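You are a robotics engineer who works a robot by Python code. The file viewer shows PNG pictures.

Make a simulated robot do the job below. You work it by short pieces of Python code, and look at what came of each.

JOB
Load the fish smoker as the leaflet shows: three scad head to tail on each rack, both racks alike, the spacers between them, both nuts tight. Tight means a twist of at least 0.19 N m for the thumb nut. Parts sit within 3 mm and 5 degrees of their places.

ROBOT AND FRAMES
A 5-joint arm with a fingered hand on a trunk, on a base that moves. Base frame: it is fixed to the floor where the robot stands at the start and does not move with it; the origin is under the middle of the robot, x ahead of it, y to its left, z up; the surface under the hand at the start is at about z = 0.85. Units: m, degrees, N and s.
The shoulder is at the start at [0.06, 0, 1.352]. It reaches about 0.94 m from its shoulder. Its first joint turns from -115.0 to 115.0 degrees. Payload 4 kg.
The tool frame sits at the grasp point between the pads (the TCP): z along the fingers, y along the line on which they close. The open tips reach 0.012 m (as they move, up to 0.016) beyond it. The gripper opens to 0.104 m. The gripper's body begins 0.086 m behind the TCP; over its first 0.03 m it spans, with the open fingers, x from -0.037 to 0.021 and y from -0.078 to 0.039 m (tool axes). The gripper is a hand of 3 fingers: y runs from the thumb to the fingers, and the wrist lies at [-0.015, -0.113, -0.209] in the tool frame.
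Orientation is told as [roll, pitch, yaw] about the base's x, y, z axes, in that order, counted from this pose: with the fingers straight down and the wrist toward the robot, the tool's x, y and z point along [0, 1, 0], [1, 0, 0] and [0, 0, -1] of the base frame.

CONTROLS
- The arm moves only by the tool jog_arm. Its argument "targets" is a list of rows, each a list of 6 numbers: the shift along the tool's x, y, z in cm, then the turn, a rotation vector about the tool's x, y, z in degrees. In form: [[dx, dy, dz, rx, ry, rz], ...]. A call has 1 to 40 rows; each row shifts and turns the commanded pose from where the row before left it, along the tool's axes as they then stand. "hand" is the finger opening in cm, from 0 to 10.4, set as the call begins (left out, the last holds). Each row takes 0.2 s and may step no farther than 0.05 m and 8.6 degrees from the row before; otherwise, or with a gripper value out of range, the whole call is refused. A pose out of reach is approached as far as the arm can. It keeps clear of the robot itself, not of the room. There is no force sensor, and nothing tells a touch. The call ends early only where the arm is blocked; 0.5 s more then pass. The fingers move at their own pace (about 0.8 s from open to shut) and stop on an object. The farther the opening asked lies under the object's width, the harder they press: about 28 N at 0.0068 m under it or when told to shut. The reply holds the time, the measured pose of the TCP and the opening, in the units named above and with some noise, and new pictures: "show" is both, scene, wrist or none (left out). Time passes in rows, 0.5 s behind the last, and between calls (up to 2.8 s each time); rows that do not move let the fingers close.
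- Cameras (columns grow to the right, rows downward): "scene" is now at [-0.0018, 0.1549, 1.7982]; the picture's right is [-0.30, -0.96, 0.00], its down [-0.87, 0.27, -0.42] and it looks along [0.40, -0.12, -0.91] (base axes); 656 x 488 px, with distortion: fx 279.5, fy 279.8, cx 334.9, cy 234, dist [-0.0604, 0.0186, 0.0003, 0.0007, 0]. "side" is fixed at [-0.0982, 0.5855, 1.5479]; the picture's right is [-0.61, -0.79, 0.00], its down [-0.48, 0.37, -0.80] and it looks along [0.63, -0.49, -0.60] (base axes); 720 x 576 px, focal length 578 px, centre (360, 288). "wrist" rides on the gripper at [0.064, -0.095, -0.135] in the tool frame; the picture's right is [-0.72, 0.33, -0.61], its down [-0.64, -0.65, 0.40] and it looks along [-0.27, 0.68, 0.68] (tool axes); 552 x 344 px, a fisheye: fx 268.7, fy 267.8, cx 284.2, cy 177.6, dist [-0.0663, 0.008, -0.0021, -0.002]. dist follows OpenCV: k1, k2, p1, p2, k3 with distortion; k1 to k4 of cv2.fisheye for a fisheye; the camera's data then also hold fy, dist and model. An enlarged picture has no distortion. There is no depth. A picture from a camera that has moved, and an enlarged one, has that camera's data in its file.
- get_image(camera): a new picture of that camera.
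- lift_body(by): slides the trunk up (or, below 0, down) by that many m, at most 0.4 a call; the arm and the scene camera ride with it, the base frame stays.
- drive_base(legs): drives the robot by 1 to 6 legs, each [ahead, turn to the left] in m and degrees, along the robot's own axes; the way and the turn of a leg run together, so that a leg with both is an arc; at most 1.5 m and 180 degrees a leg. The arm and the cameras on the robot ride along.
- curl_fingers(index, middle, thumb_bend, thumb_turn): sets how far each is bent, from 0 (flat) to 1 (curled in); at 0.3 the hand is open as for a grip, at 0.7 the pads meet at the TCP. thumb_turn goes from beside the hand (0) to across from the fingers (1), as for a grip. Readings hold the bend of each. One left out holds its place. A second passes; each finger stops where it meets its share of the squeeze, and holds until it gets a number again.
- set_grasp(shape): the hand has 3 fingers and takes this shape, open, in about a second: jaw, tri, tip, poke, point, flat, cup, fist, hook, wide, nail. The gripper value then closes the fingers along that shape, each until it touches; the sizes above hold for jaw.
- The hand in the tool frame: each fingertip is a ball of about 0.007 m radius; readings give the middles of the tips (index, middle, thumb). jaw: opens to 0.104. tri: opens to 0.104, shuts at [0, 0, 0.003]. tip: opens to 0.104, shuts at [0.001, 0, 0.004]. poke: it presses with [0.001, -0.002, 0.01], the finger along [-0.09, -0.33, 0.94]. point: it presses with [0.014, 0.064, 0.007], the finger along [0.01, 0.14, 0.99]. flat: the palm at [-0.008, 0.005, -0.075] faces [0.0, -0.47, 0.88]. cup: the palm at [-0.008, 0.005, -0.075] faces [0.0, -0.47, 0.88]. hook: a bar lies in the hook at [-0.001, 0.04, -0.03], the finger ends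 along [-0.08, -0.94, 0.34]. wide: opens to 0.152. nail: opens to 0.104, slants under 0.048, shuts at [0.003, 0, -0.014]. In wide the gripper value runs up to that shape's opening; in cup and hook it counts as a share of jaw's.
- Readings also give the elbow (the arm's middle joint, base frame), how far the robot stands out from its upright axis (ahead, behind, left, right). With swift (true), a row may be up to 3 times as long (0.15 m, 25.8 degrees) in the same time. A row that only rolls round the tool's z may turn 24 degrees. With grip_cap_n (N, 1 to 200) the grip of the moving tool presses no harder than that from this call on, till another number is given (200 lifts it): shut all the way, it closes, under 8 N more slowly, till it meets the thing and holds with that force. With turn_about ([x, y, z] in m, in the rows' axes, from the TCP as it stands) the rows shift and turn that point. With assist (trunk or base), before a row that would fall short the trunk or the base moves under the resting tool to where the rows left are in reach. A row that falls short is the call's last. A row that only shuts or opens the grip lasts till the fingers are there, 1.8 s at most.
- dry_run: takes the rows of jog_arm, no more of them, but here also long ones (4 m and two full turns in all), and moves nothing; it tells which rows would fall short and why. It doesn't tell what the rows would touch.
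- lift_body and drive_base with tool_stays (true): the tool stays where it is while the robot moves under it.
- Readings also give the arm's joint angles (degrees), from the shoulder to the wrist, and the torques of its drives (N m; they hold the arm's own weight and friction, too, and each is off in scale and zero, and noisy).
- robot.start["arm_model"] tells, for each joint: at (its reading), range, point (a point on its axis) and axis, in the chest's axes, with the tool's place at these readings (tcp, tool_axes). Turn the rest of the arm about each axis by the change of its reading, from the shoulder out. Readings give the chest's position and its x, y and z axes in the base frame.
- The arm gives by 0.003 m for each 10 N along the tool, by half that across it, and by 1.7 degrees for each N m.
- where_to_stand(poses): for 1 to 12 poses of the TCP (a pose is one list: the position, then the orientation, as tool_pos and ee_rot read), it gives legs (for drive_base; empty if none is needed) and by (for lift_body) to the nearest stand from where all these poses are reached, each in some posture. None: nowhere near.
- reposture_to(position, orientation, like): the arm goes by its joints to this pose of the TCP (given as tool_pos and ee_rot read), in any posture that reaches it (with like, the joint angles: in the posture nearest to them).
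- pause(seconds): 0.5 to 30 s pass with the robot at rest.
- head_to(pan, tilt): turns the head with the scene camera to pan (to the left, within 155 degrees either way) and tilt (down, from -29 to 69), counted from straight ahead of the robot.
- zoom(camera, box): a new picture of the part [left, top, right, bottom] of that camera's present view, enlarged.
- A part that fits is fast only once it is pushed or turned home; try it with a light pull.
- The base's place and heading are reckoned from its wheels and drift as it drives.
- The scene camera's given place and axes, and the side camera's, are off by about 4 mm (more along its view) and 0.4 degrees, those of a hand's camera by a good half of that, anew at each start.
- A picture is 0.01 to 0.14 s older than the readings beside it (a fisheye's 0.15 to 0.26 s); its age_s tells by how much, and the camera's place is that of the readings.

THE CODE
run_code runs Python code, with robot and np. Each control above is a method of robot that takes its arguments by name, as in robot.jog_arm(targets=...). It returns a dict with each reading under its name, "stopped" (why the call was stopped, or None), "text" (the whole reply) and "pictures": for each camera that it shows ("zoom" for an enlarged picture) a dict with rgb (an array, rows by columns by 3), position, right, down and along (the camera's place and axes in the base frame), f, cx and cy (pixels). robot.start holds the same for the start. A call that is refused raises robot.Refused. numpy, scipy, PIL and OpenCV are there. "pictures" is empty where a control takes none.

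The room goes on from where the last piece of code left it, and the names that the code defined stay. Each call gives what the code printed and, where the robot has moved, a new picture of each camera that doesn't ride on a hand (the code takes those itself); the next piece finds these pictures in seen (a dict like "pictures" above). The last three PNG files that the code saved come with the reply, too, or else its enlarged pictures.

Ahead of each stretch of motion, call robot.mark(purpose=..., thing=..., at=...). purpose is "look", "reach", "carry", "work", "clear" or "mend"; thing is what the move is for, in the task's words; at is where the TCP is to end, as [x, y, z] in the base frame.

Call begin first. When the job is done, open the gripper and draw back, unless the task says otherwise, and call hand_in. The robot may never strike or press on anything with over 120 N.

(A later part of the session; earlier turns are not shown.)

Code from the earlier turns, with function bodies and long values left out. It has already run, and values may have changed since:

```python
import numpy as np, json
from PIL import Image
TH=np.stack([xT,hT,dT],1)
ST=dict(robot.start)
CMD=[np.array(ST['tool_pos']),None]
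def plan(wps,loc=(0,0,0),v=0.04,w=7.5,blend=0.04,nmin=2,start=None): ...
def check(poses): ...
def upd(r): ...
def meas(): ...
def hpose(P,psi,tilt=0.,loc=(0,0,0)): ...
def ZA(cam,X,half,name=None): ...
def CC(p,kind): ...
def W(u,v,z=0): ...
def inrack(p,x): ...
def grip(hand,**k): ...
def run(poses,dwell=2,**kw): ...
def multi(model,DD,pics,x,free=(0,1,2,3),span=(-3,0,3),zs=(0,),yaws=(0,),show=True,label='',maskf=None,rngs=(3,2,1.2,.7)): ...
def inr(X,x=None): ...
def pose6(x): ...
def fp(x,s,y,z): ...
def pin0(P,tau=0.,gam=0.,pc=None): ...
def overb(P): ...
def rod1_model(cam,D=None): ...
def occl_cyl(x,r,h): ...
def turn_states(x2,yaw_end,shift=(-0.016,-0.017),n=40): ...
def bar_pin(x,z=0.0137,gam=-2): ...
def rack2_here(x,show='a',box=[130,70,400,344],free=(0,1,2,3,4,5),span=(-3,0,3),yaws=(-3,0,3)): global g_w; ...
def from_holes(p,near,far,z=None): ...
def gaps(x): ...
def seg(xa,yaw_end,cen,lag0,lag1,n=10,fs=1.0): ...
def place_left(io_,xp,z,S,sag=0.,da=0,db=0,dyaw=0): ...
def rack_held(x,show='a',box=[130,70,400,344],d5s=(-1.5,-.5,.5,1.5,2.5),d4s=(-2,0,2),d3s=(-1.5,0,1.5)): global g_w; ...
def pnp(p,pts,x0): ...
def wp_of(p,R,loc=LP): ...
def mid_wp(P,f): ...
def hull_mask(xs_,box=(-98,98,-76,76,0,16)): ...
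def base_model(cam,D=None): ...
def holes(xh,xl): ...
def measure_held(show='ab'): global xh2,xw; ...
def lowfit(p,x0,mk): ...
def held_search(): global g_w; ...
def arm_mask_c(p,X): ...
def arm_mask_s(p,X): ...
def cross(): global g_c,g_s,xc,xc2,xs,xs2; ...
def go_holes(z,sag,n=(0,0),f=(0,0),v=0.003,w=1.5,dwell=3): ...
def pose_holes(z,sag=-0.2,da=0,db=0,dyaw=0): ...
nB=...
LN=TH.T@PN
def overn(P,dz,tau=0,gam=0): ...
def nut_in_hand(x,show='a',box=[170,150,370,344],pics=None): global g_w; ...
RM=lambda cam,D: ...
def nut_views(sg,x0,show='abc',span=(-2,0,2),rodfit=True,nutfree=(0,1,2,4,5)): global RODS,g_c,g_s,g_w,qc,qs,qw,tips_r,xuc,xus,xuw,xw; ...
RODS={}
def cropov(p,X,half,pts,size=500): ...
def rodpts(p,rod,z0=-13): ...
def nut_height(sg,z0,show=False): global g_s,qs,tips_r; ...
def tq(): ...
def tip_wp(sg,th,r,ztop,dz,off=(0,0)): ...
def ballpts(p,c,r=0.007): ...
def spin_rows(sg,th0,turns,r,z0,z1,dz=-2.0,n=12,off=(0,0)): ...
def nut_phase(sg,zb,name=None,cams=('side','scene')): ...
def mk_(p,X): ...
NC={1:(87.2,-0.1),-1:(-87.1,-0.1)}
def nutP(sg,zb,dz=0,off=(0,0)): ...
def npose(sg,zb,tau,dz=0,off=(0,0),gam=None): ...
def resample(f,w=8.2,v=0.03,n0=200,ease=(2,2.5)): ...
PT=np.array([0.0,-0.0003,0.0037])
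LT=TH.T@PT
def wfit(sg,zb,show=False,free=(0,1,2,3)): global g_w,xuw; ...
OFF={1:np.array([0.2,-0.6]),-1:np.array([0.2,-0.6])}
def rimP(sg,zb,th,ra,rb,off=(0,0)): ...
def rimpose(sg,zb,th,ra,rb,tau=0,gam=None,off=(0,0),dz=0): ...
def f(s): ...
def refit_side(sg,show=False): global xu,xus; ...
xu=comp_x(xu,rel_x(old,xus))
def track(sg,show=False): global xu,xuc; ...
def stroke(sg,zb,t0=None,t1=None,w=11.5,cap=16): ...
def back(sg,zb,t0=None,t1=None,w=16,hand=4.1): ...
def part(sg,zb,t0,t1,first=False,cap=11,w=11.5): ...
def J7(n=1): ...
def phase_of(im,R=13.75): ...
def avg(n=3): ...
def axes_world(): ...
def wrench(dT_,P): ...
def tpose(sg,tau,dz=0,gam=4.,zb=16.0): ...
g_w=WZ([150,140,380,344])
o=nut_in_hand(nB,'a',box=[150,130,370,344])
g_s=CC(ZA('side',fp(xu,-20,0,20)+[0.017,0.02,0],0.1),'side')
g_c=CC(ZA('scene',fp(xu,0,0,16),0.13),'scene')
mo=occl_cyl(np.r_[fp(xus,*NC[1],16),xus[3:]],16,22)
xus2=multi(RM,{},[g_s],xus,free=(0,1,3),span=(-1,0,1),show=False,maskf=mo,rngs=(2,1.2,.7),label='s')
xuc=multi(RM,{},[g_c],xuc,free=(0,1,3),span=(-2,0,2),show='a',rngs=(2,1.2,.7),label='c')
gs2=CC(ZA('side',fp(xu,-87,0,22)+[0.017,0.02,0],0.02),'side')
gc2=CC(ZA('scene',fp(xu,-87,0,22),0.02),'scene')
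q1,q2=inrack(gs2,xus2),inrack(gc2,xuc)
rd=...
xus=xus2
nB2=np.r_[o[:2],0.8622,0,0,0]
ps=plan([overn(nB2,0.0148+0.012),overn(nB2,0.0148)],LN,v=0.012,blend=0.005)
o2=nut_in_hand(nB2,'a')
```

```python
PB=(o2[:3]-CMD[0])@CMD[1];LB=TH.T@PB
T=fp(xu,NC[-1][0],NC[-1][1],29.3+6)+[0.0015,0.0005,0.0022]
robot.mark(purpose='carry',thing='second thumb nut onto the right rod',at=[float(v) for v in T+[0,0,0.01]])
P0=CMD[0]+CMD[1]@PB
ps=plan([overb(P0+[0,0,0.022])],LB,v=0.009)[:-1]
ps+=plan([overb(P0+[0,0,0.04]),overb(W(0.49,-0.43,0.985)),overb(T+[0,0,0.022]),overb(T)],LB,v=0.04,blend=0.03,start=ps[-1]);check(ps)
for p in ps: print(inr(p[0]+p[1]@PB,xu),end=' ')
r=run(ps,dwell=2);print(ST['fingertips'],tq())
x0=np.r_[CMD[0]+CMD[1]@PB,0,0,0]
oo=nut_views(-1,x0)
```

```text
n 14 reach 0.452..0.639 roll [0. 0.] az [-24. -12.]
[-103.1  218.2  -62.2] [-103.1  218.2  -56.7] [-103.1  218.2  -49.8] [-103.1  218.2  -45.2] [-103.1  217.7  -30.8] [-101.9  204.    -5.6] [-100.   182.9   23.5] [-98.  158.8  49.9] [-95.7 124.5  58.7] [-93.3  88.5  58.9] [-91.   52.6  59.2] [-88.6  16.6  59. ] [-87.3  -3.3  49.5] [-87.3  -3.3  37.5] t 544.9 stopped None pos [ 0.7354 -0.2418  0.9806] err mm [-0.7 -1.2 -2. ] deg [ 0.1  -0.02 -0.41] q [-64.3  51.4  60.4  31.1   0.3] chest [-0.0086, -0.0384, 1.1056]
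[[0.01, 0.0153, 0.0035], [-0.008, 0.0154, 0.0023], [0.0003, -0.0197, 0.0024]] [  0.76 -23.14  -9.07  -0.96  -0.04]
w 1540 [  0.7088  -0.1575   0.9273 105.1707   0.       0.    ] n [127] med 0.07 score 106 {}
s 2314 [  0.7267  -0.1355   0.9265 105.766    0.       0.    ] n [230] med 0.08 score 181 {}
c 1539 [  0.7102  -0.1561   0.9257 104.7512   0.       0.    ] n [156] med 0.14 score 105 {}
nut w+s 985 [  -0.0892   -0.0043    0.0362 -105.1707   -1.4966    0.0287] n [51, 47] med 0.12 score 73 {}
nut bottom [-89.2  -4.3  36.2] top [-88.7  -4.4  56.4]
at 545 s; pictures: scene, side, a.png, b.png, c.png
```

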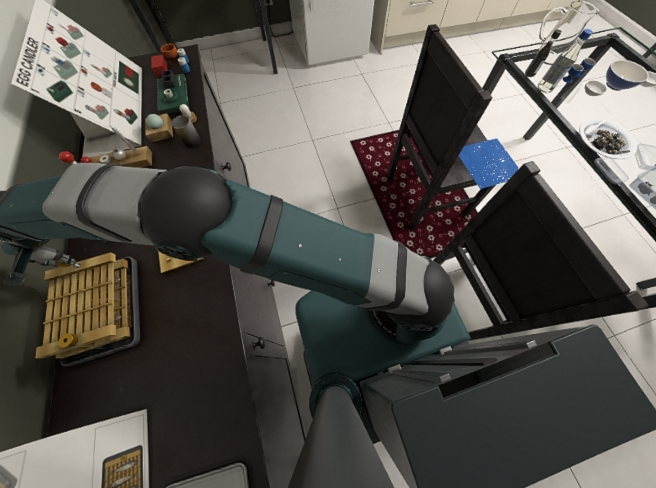

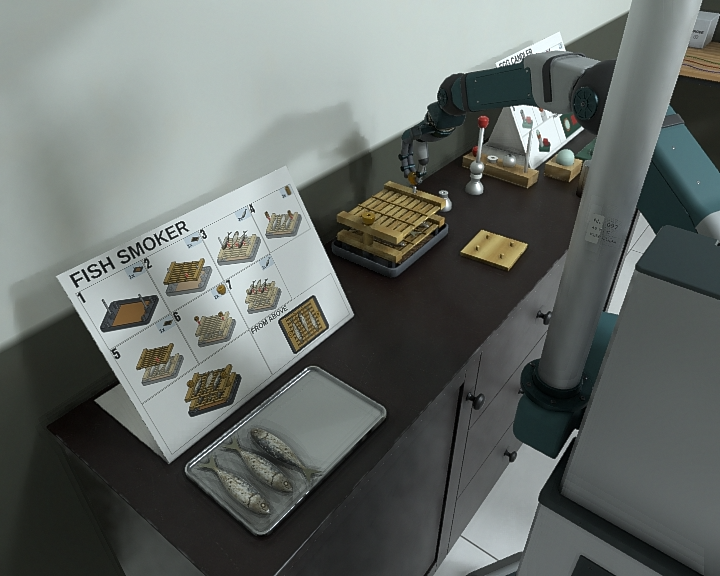

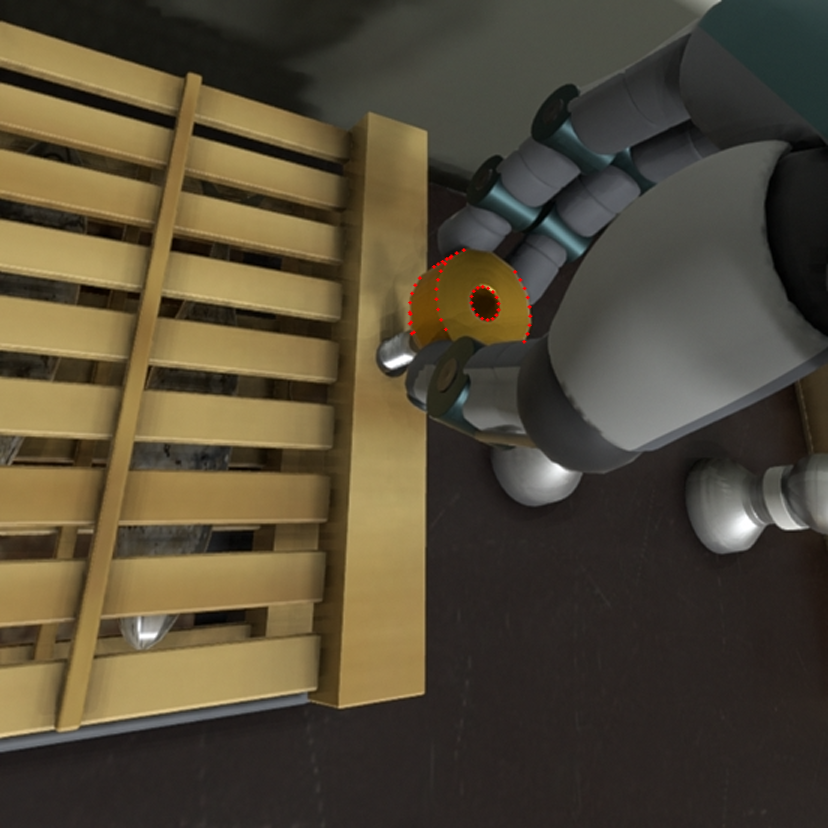

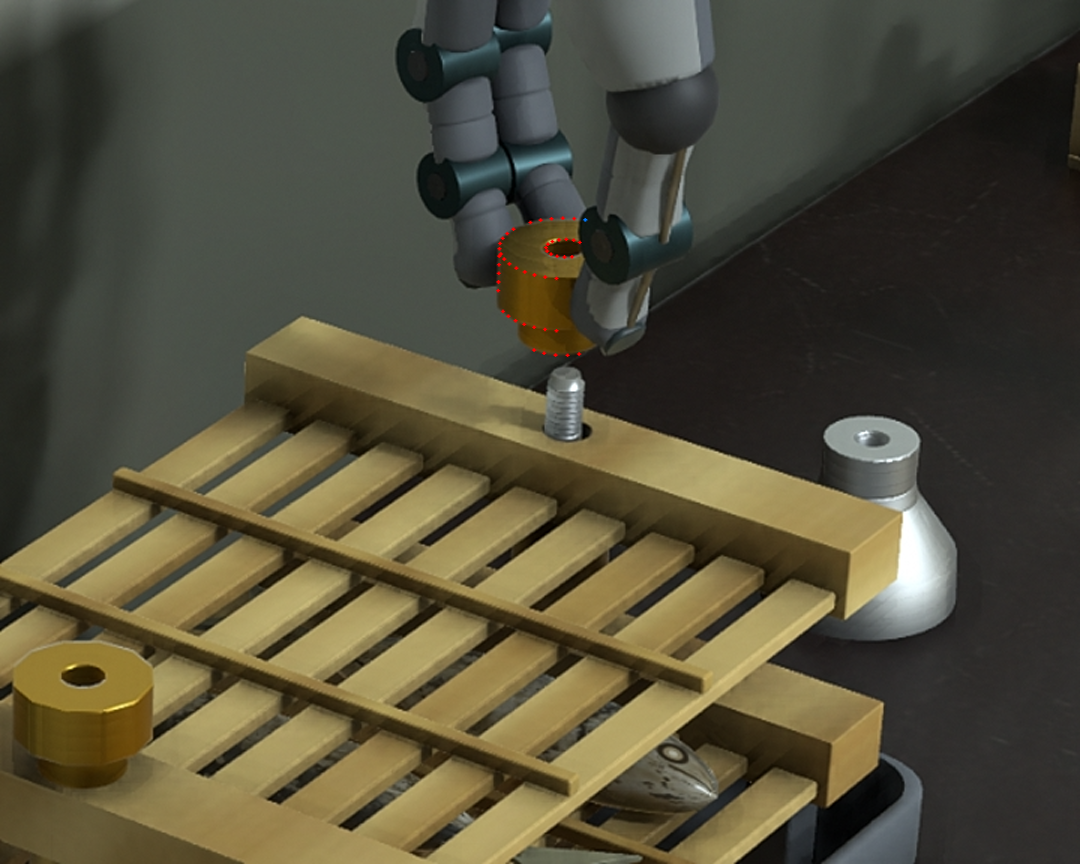

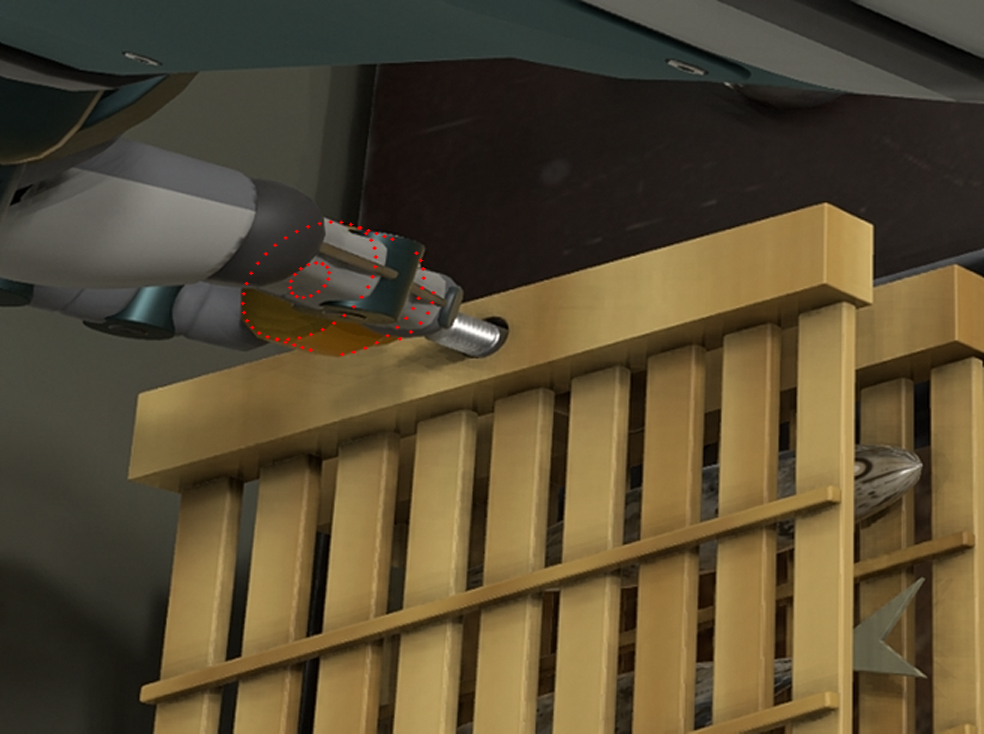

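```python
def nudge(da,db,dz,n=2,dwell=2):
    P0=CMD[0]+CMD[1]@PB;d=pose6(xu)[1]@np.array([da,db,dz])/1000
    r=run([hpose(*overb(P0+d*(k+1)/n),LB) for k in range(n)],dwell=dwell,quiet=True);print(tq(),np.round(1000*(meas()[0]-CMD[0]),1));return r
r=nudge(2.0,2.8,-5.0)
oo=nut_views(-1,np.r_[CMD[0]+CMD[1]@PB,0,0,0],show='ab');print('rod',np.round(1000*RODS[-1][:3],1))
```

```text
[  0.91 -22.75  -9.57  -0.84  -0.05] [-1.5 -1.7 -1.4]
w 1475 [  0.7089  -0.1571   0.9272 105.2688   0.       0.    ] n [124] med 0.06 score 106 {}
s 2291 [  0.7267  -0.1355   0.9265 105.7594   0.       0.    ] n [228] med 0.07 score 179 {}
c 1508 [  0.7102  -0.1562   0.9257 104.7682   0.       0.    ] n [156] med 0.16 score 101 {}
nut w+s 952 [  -0.0872   -0.0005    0.0317 -105.2688   -1.4818    0.7187] n [49, 43] med 0.11 score 73 {}
nut bottom [-87.2  -0.5  31.7] top [-86.8  -0.9  51.8]
rod [-87.4  -1.7  28.8]
at 546 s; pictures: scene, side, a.png, b.png
```

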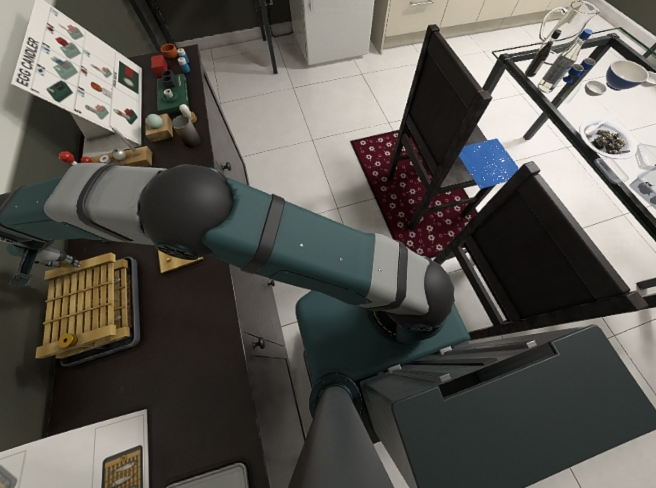

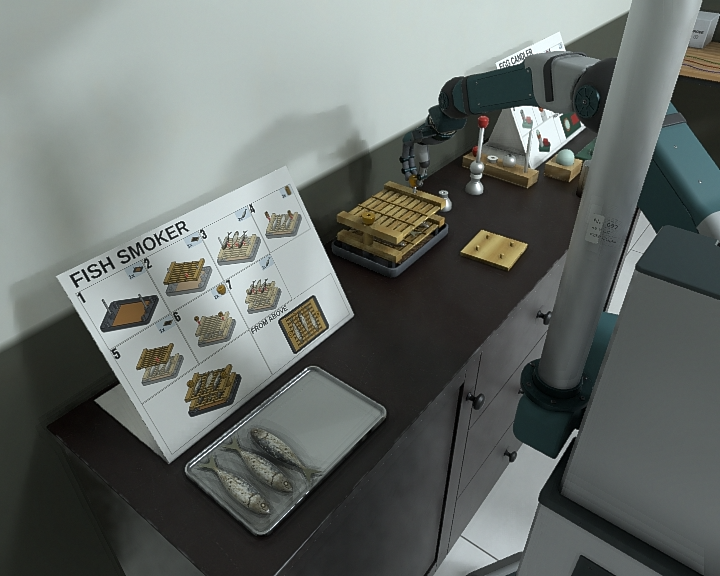

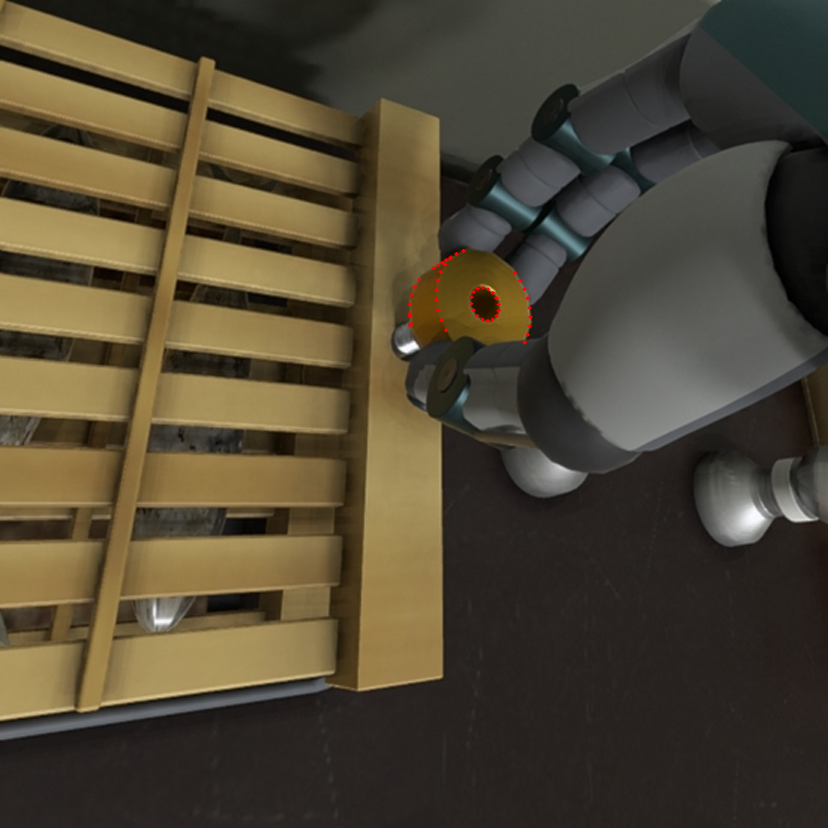

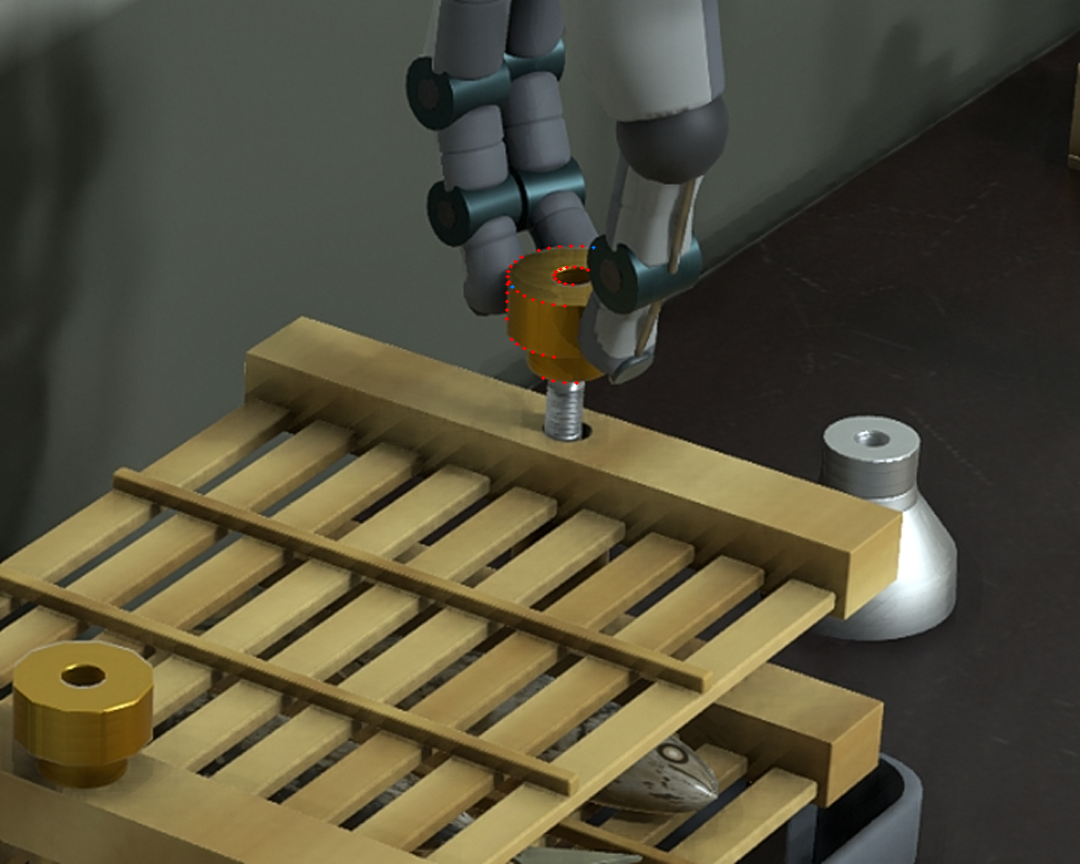

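```python
r=nudge(-0.1,-1.0,-1.5,n=1,dwell=0);r=nudge(0,0,-4.0,n=3)
oo=nut_views(-1,np.r_[CMD[0]+CMD[1]@PB,0,0,0],show='ab');print(ST['fingertips'])
```

```text
[  0.7  -22.32  -9.72  -0.91  -0.05] [-2.5 -1.  -2.3]
[  0.43 -22.76  -9.31  -0.91  -0.03] [-0.5 -0.3 -0.9]
w 1399 [  0.7087  -0.1576   0.9275 105.2776   0.       0.    ] n [121] med 0.06 score 101 {}
s 2213 [  0.7267  -0.1355   0.9265 105.7422   0.       0.    ] n [228] med 0.07 score 174 {}
c 1438 [  0.7101  -0.1562   0.9257 104.7438   0.       0.    ] n [151] med 0.16 score 103 {}
nut w+s 889 [  -0.0871   -0.0016    0.0261 -105.2776   -3.0101    1.3987] n [47, 43] med 0.09 score 69 {}
nut bottom [-87.1  -1.6  26.1] top [-86.2  -2.3  46.2]
[[0.01, 0.0153, 0.0035], [-0.009, 0.0152, 0.0032], [0.0011, -0.019, 0.0037]]
at 548 s; pictures: scene, side, a.png, b.png
```

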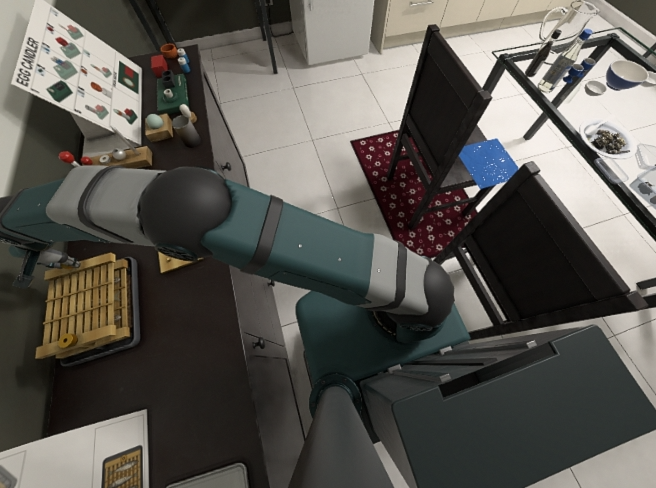

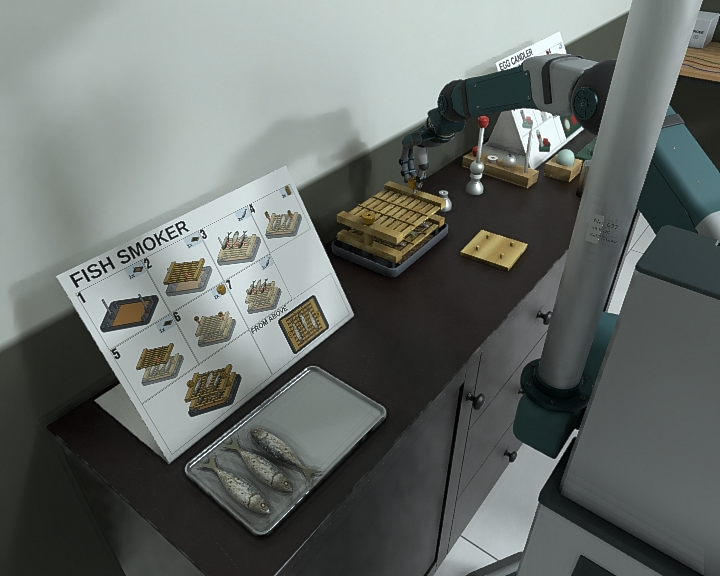

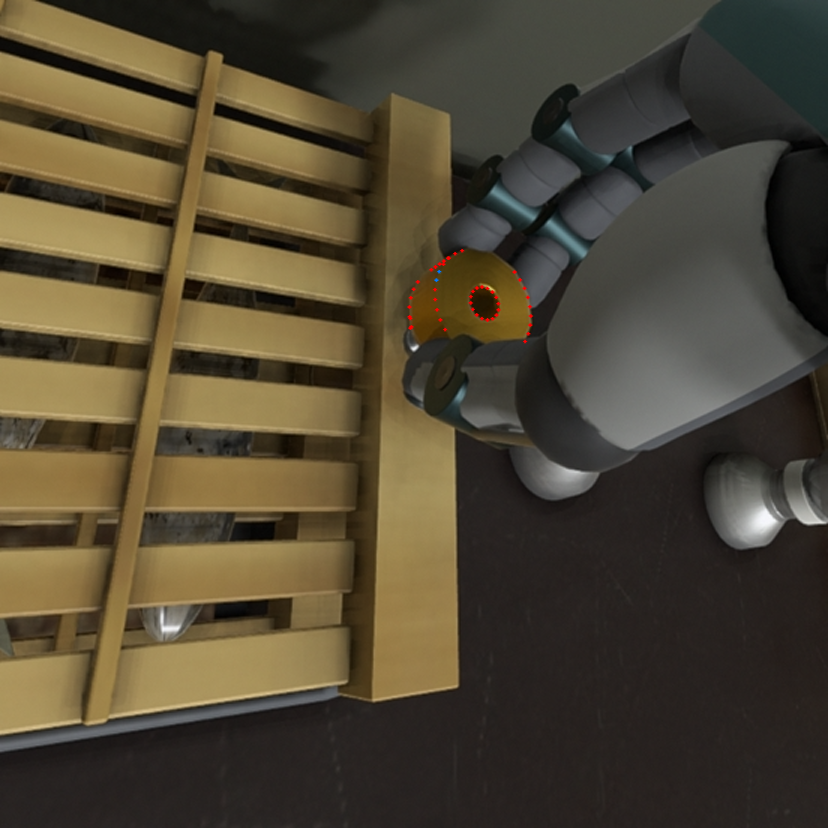

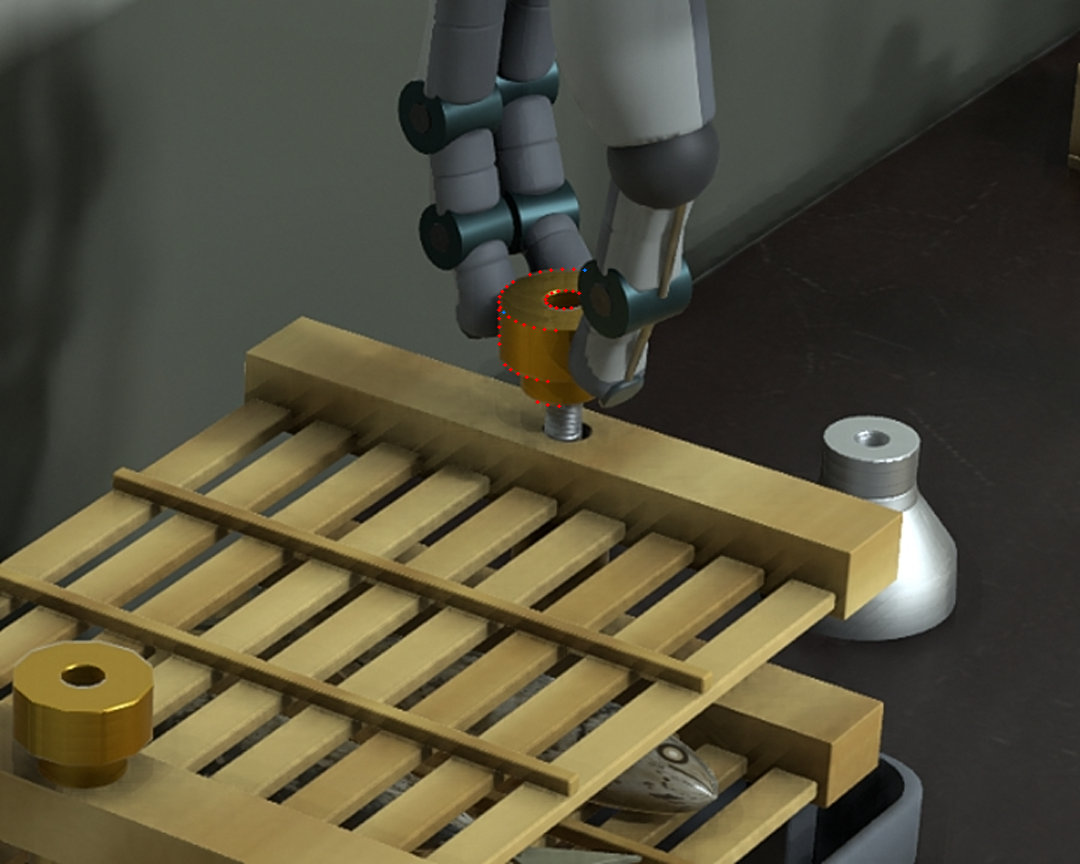

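```python
r=nudge(-0.3,0.2,-3.0,n=2,dwell=0);r=nudge(0,0,-3.2,n=2)
oo=nut_views(-1,np.r_[CMD[0]+CMD[1]@PB,0,0,0],show='ab');print(ST['fingertips'])
```

```text
[  0.82 -23.13  -9.09  -0.97  -0.06] [-1.6 -0.4 -1.9]
[  0.17 -22.61  -9.31  -1.07  -0.02] [-1.  -1.  -0.5]
w 1343 [  0.7092  -0.1572   0.9268 105.3025   0.       0.    ] n [119] med 0.06 score 98 {}
s 2152 [  0.7268  -0.1356   0.9265 105.7609   0.       0.    ] n [222] med 0.08 score 170 {}
c 1379 [  0.7102  -0.1561   0.9257 104.7906   0.       0.    ] n [147] med 0.17 score 97 {}
nut w+s 1034 [  -0.0871   -0.0011    0.0205 -105.3025    0.0096    0.3928] n [50, 47] med 0.09 score 79 {}
nut bottom [-87.1  -1.1  20.5] top [-87.1  -1.2  40.7]
[[0.01, 0.0153, 0.0035], [-0.0083, 0.016, 0.0036], [-0.0003, -0.0189, 0.003]]
at 549 s; pictures: scene, side, a.png, b.png
```

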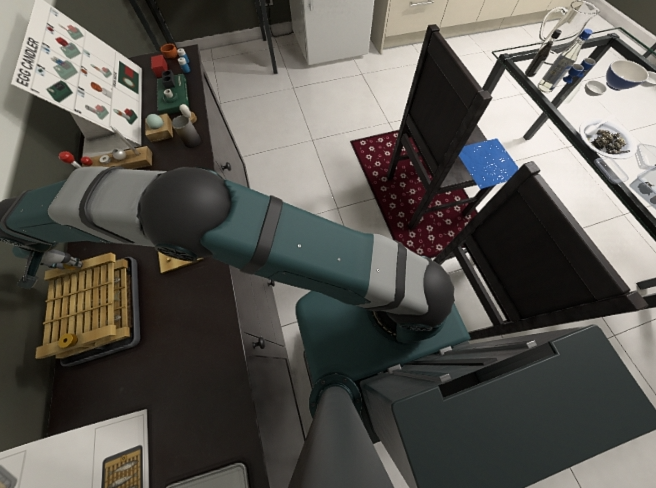

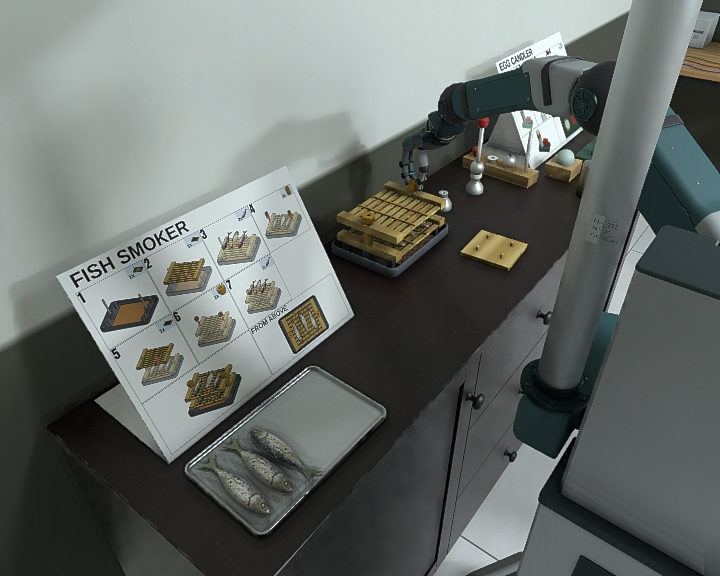

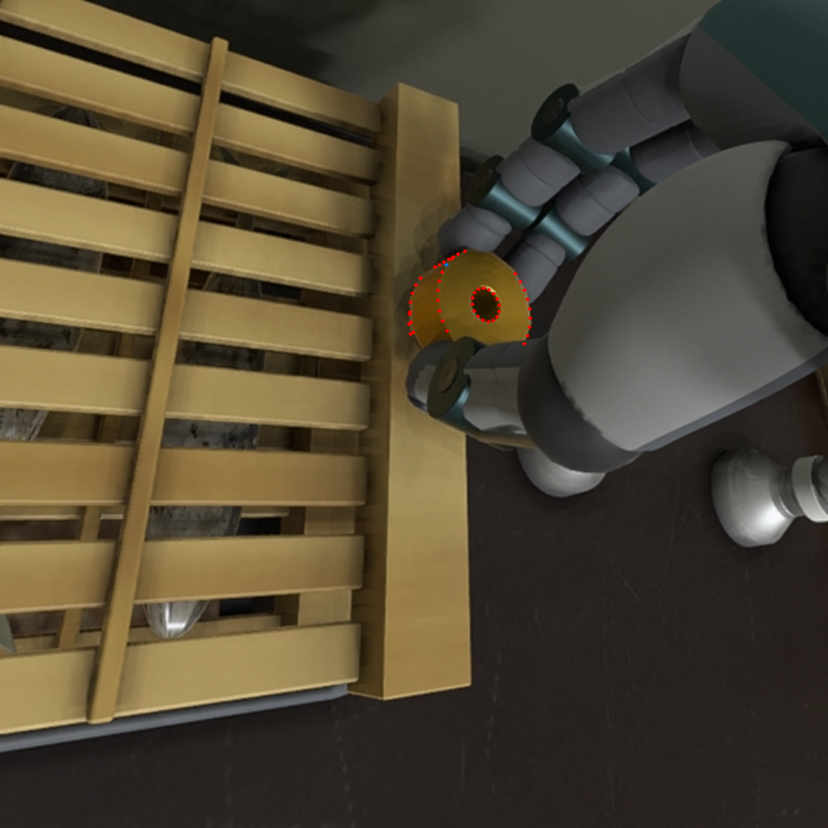

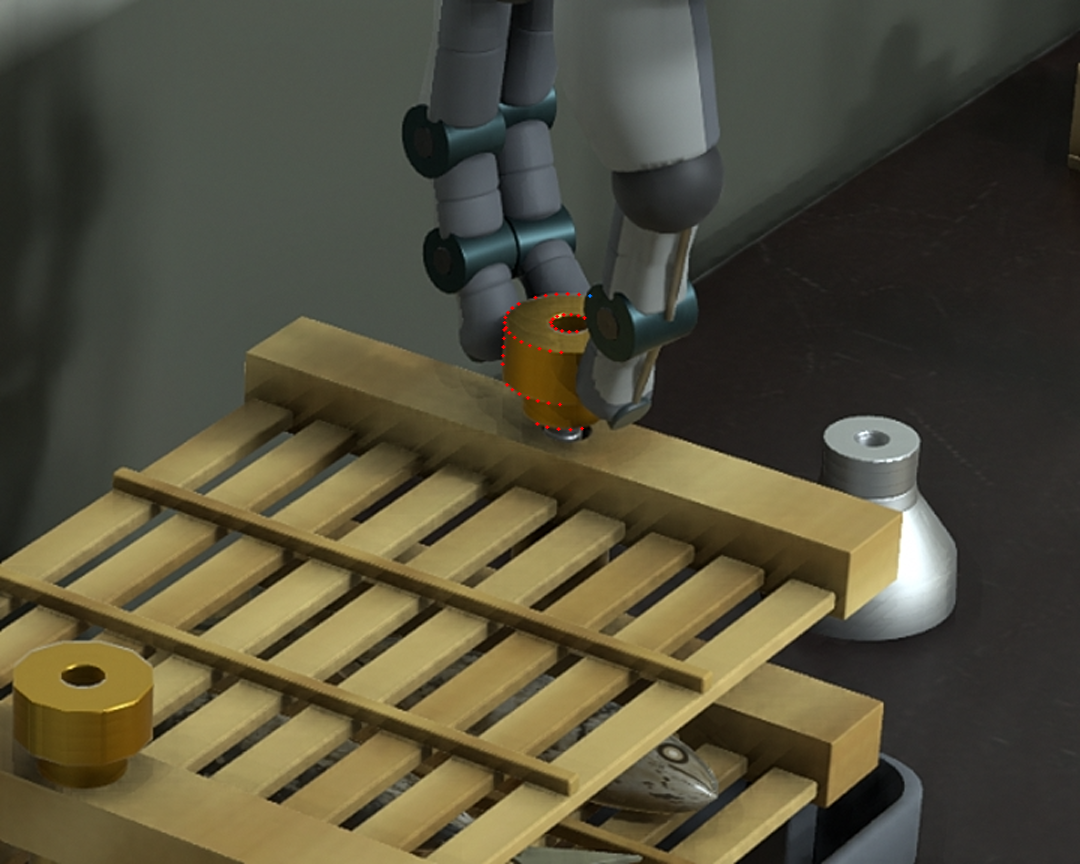

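```python
r=nudge(0,0,-2.0,n=1,dwell=1)
robot.mark(purpose='work',thing='right thumb nut (screw it down)',at=[float(v) for v in CMD[0]])
PH=PB-[0,0,0.0148];Pn=CMD[0]+CMD[1]@PH
ps=resample(lambda s:hpose(*pin0(Pn,20*s,0,pc=PH)[0],TH.T@PH),w=7,n0=15);check(ps)
r=run(ps,dwell=1,grip_cap_n=14);print(ST['fingertips'],tq())
r=grip(4.0);print(tq());track(-1);z=nut_height(-1,19.5,'a')
```

```text
[  0.33 -20.56  -8.08  -0.73  -0.05] [-1. -1.  1.]
n 6 reach 0.607..0.633 roll [ -3. -31.] az [-13. -14.]
t 551.7 stopped None pos [ 0.7324 -0.2433  0.9645] err mm [-0.7 -1.8  0.4] deg [-0.    0.   -0.06] q [-62.9  48.3  72.2  18.   31.1] chest [-0.0102, -0.0369, 1.1053]
[[0.0089, 0.0155, 0.0052], [-0.0091, 0.0153, 0.0027], [0.0015, -0.0189, 0.0032]] [  1.46 -20.    -8.85  -1.02  -0.08]
t 552.9 width 0.0401 tips [[9.6, 28.5, 4.0], [-7.9, 27.5, 3.3], [-0.1, -28.9, 3.1]] pos [0.7326, -0.2424, 0.9617] [  0.81 -21.85  -8.55  -0.91  -0.08]
[  0.81 -21.85  -8.55  -0.91  -0.08]
s 2038 [  0.7268  -0.1356   0.9265 105.7544   0.       0.    ] n [208] med 0.07 score 160 {}
rack moved (side) [-0.04 -0.    0.  ] -0.01 at rod [-0.      0.0092  0.    ]
nut bottom over rack top 4.4 mm, b -1.2, score 26
at 553 s; pictures: scene, side, a.png
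```

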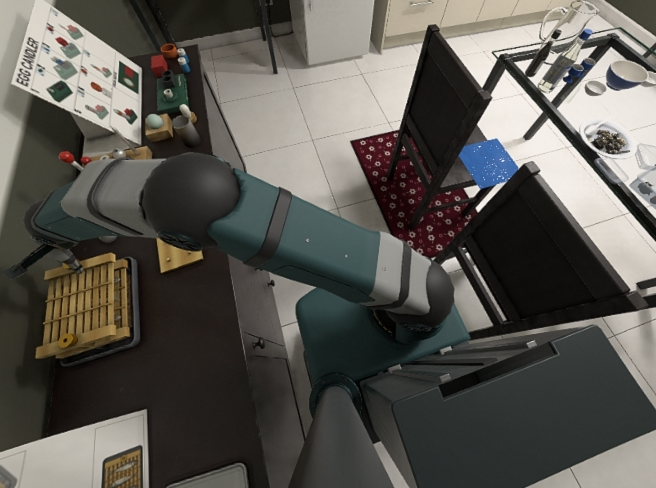

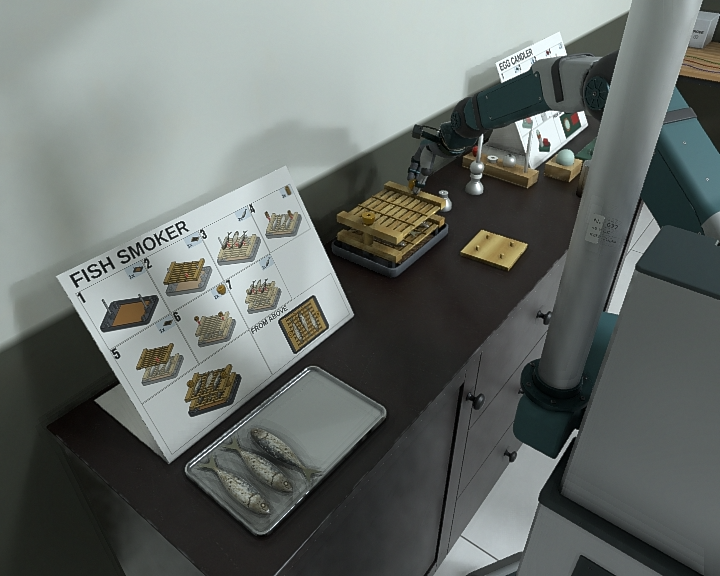

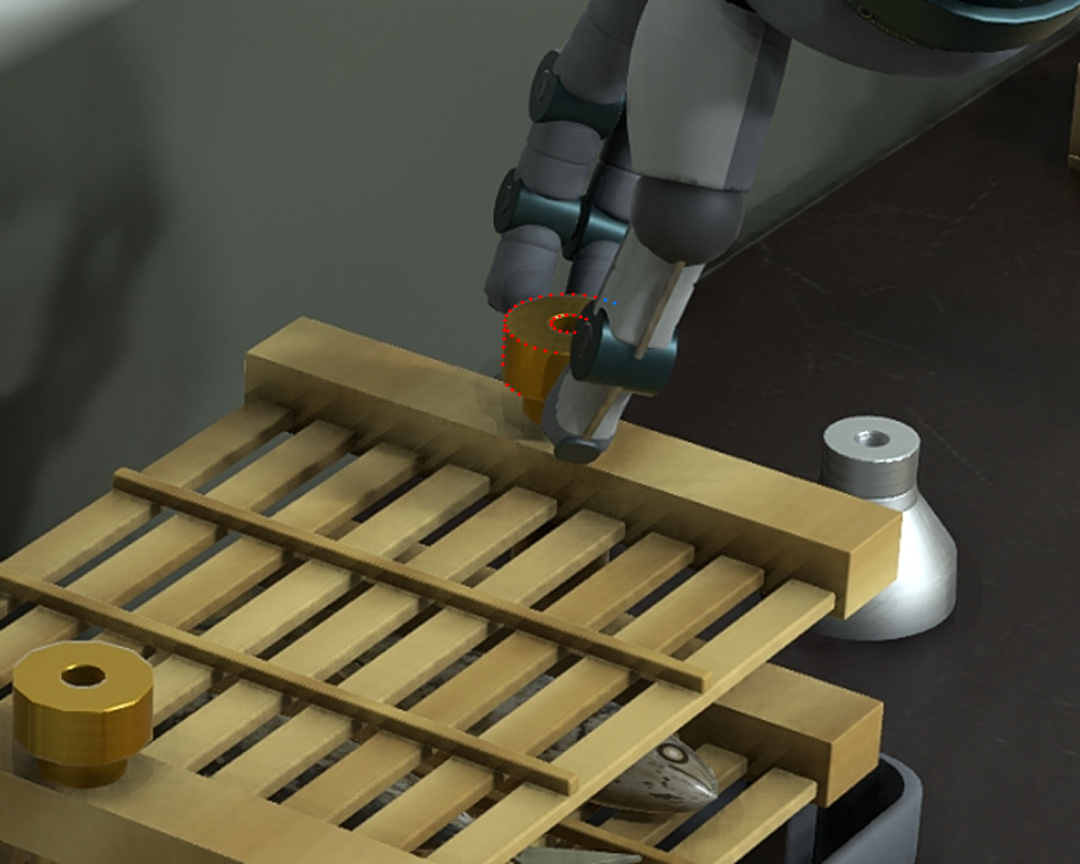

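```python
NC[-1]=(-87.1,-1.3);OFF[-1]=np.array([0.9,-0.7]);ZB=20.4;ZO=1.6
for t in (-47,-20,0,20,47): print(t,{k:round(v,3) for k,v in pin0(nutP(-1,ZB),t,10,pc=PT)[1].items()})
Pn=CMD[0]+CMD[1]@PT;T=nutP(-1,ZB,23,OFF[-1])
ps=resample(lambda s:hpose(*pin0(np.r_[Pn[:2]+(T-Pn)[:2]*s,Pn[2]+(T[2]-Pn[2])*min(1,s*2.2)**.8],20-36*s,6*s,pc=PT)[0],LT),n0=30,v=0.012,w=8.2);check(ps)
r=run(ps,dwell=0)
r=robot.set_grasp(shape='tip');upd(r);print(r['fingertips'])
ps=resample(lambda s:npose(-1,ZB+ZO,-16-31*s,(23-ZO)*(1-s),OFF[-1],gam=6+4*s),n0=30,v=0.006);check(ps)
r=run(ps,dwell=2,hand=4.2);wfit(-1,ZB);Image.fromarray(g_w['rgb']).save('c.png');s=ZA('side',fp(xu,-80,0,35),0.06,'b.png');z=nut_height(-1,19.5)
```

```text
-47 {'az': np.float64(-9.021), 'roll': np.float64(69.765), 'lat': np.float64(0.0), 'reach': np.float64(0.578), 'phi': 40.525}
-20 {'az': np.float64(-10.434), 'roll': np.float64(38.849), 'lat': np.float64(-0.0), 'reach': np.float64(0.653), 'phi': 20.144}
0 {'az': np.float64(-12.521), 'roll': np.float64(0.002), 'lat': np.float64(-0.0), 'reach': np.float64(0.674), 'phi': -12.519}
20 {'az': np.float64(-14.092), 'roll': np.float64(-38.846), 'lat': np.float64(-0.0), 'reach': np.float64(0.635), 'phi': -44.666}
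47 {'az': np.float64(-14.493), 'roll': np.float64(-69.765), 'lat': np.float64(-0.0), 'reach': np.float64(0.558), 'phi': -64.038}
n 10 reach 0.613..0.655 roll [-28.  29.] az [-14. -11.]
t 555.4 stopped None pos [ 0.7315 -0.2393  0.9861] err mm [-1.8  0.3 -1.5] deg [ 0.08  0.12 -0.16] q [-65.8  52.9  55.7  37.3 -29.1] chest [-0.0099, -0.0371, 1.1053]
[[0.001, 0.0578, 0.0018], [-0.0087, -0.004, -0.0454], [0.0, -0.059, 0.0017]]
n 7 reach 0.578..0.647 roll [33. 70.] az [-11.  -9.]
t 558.4 stopped None pos [ 0.7305 -0.2394  0.9645] err mm [-1.2 -1.2 -0.6] deg [-0.01 -0.14 -0.19] q [-67.7  45.5  81.2   3.  -69.8] chest [-0.0098, -0.0371, 1.1053]
w 784 [  0.7103  -0.1565   0.9277 105.014    0.       0.    ] n [88] med 0.12 score 65 {}
tips [[-75.4, -25.3, 29.4], [-99.0, 25.8, 39.3]] mid-nut [-0.1  1.6 -0.2]
nut bottom over rack top 4.4 mm, b -1.3, score 66
at 558 s; pictures: scene, side, c.png, b.png
```

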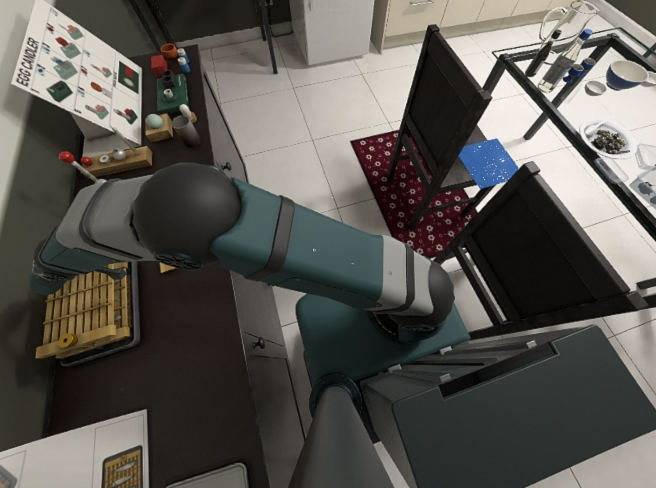

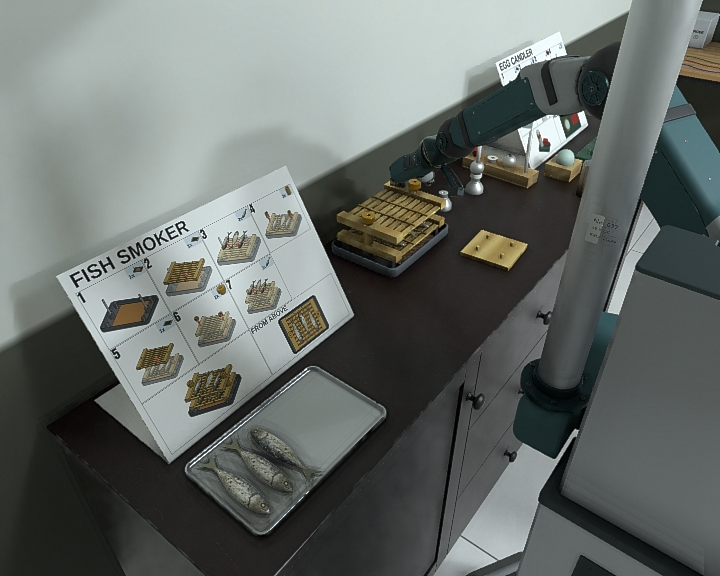

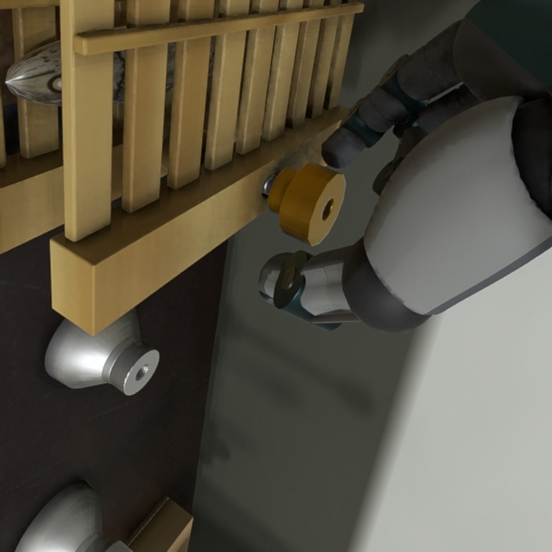

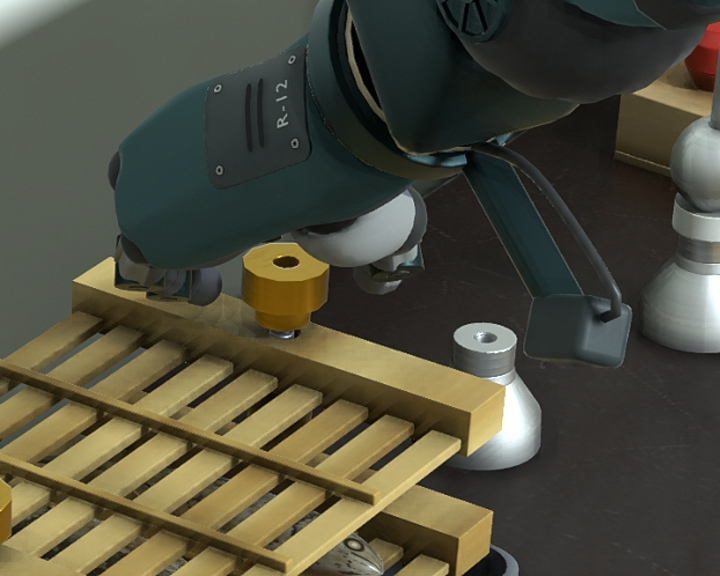

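```python
OFF[-1]=np.array([0.9,-1.7])
for i in range(2):
    r=stroke(-1,ZB+ZO,cap=14)
    if i==0: s=ZA('side',fp(xu,-80,0,35),0.06,'a.png')
    if r['stopped']: break
    ZB-=0.34
    r=back(-1,ZB+ZO)
    if r['stopped']: break
    y0=xus[3];track(-1);z=nut_height(-1,ZB-1);print('pred',ZB-16)
    if abs(z-ZB)>0.5 or abs(xus[3]-y0)>0.3: break
s=ZA('side',fp(xu,-80,0,35),0.06,'b.png')
```

```text
stroke t 562.3 18 tips [[0.8, 17.1, 4.7], [-1.5, -19.8, 2.8]] [  1.07 -20.74  -8.73  -1.29   0.01] [-1.5 -1.3 -1.7]
back t 565.5 14 tips [[0.4, 26.8, 4.7], [0.7, -29.3, 2.2]] [  0.81 -20.54  -8.8   -0.86  -0.03] [-1.6 -1.9 -1.8]
s 1942 [  0.7268  -0.1356   0.9265 105.7478   0.       0.    ] n [200] med 0.08 score 156 {}
rack moved (side) [-0.03  0.    0.  ] -0.01 at rod [0. 0. 0.]
nut bottom over rack top 4.1 mm, b -1.3, score 63
pred 4.059999999999999
stroke t 569.4 18 tips [[1.6, 16.7, 3.8], [-1.1, -20.7, 2.4]] [  1.24 -20.    -7.78  -0.89  -0.01] [-2.  -1.7 -2. ]
back t 572.5 14 tips [[-0.7, 28.5, 4.2], [0.5, -28.8, 3.5]] [  0.99 -20.42  -8.95  -0.86  -0.02] [-0.9 -0.9 -0.8]
s 1970 [  0.7267  -0.1356   0.9265 105.7721   0.       0.    ] n [201] med 0.08 score 158 {}
rack moved (side) [0.06 0.07 0.  ] 0.02 at rod [0.1 0.  0. ]
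nut bottom over rack top 3.8 mm, b -1.3, score 63
pred 3.719999999999999
at 573 s; pictures: scene, side, a.png, b.png
```

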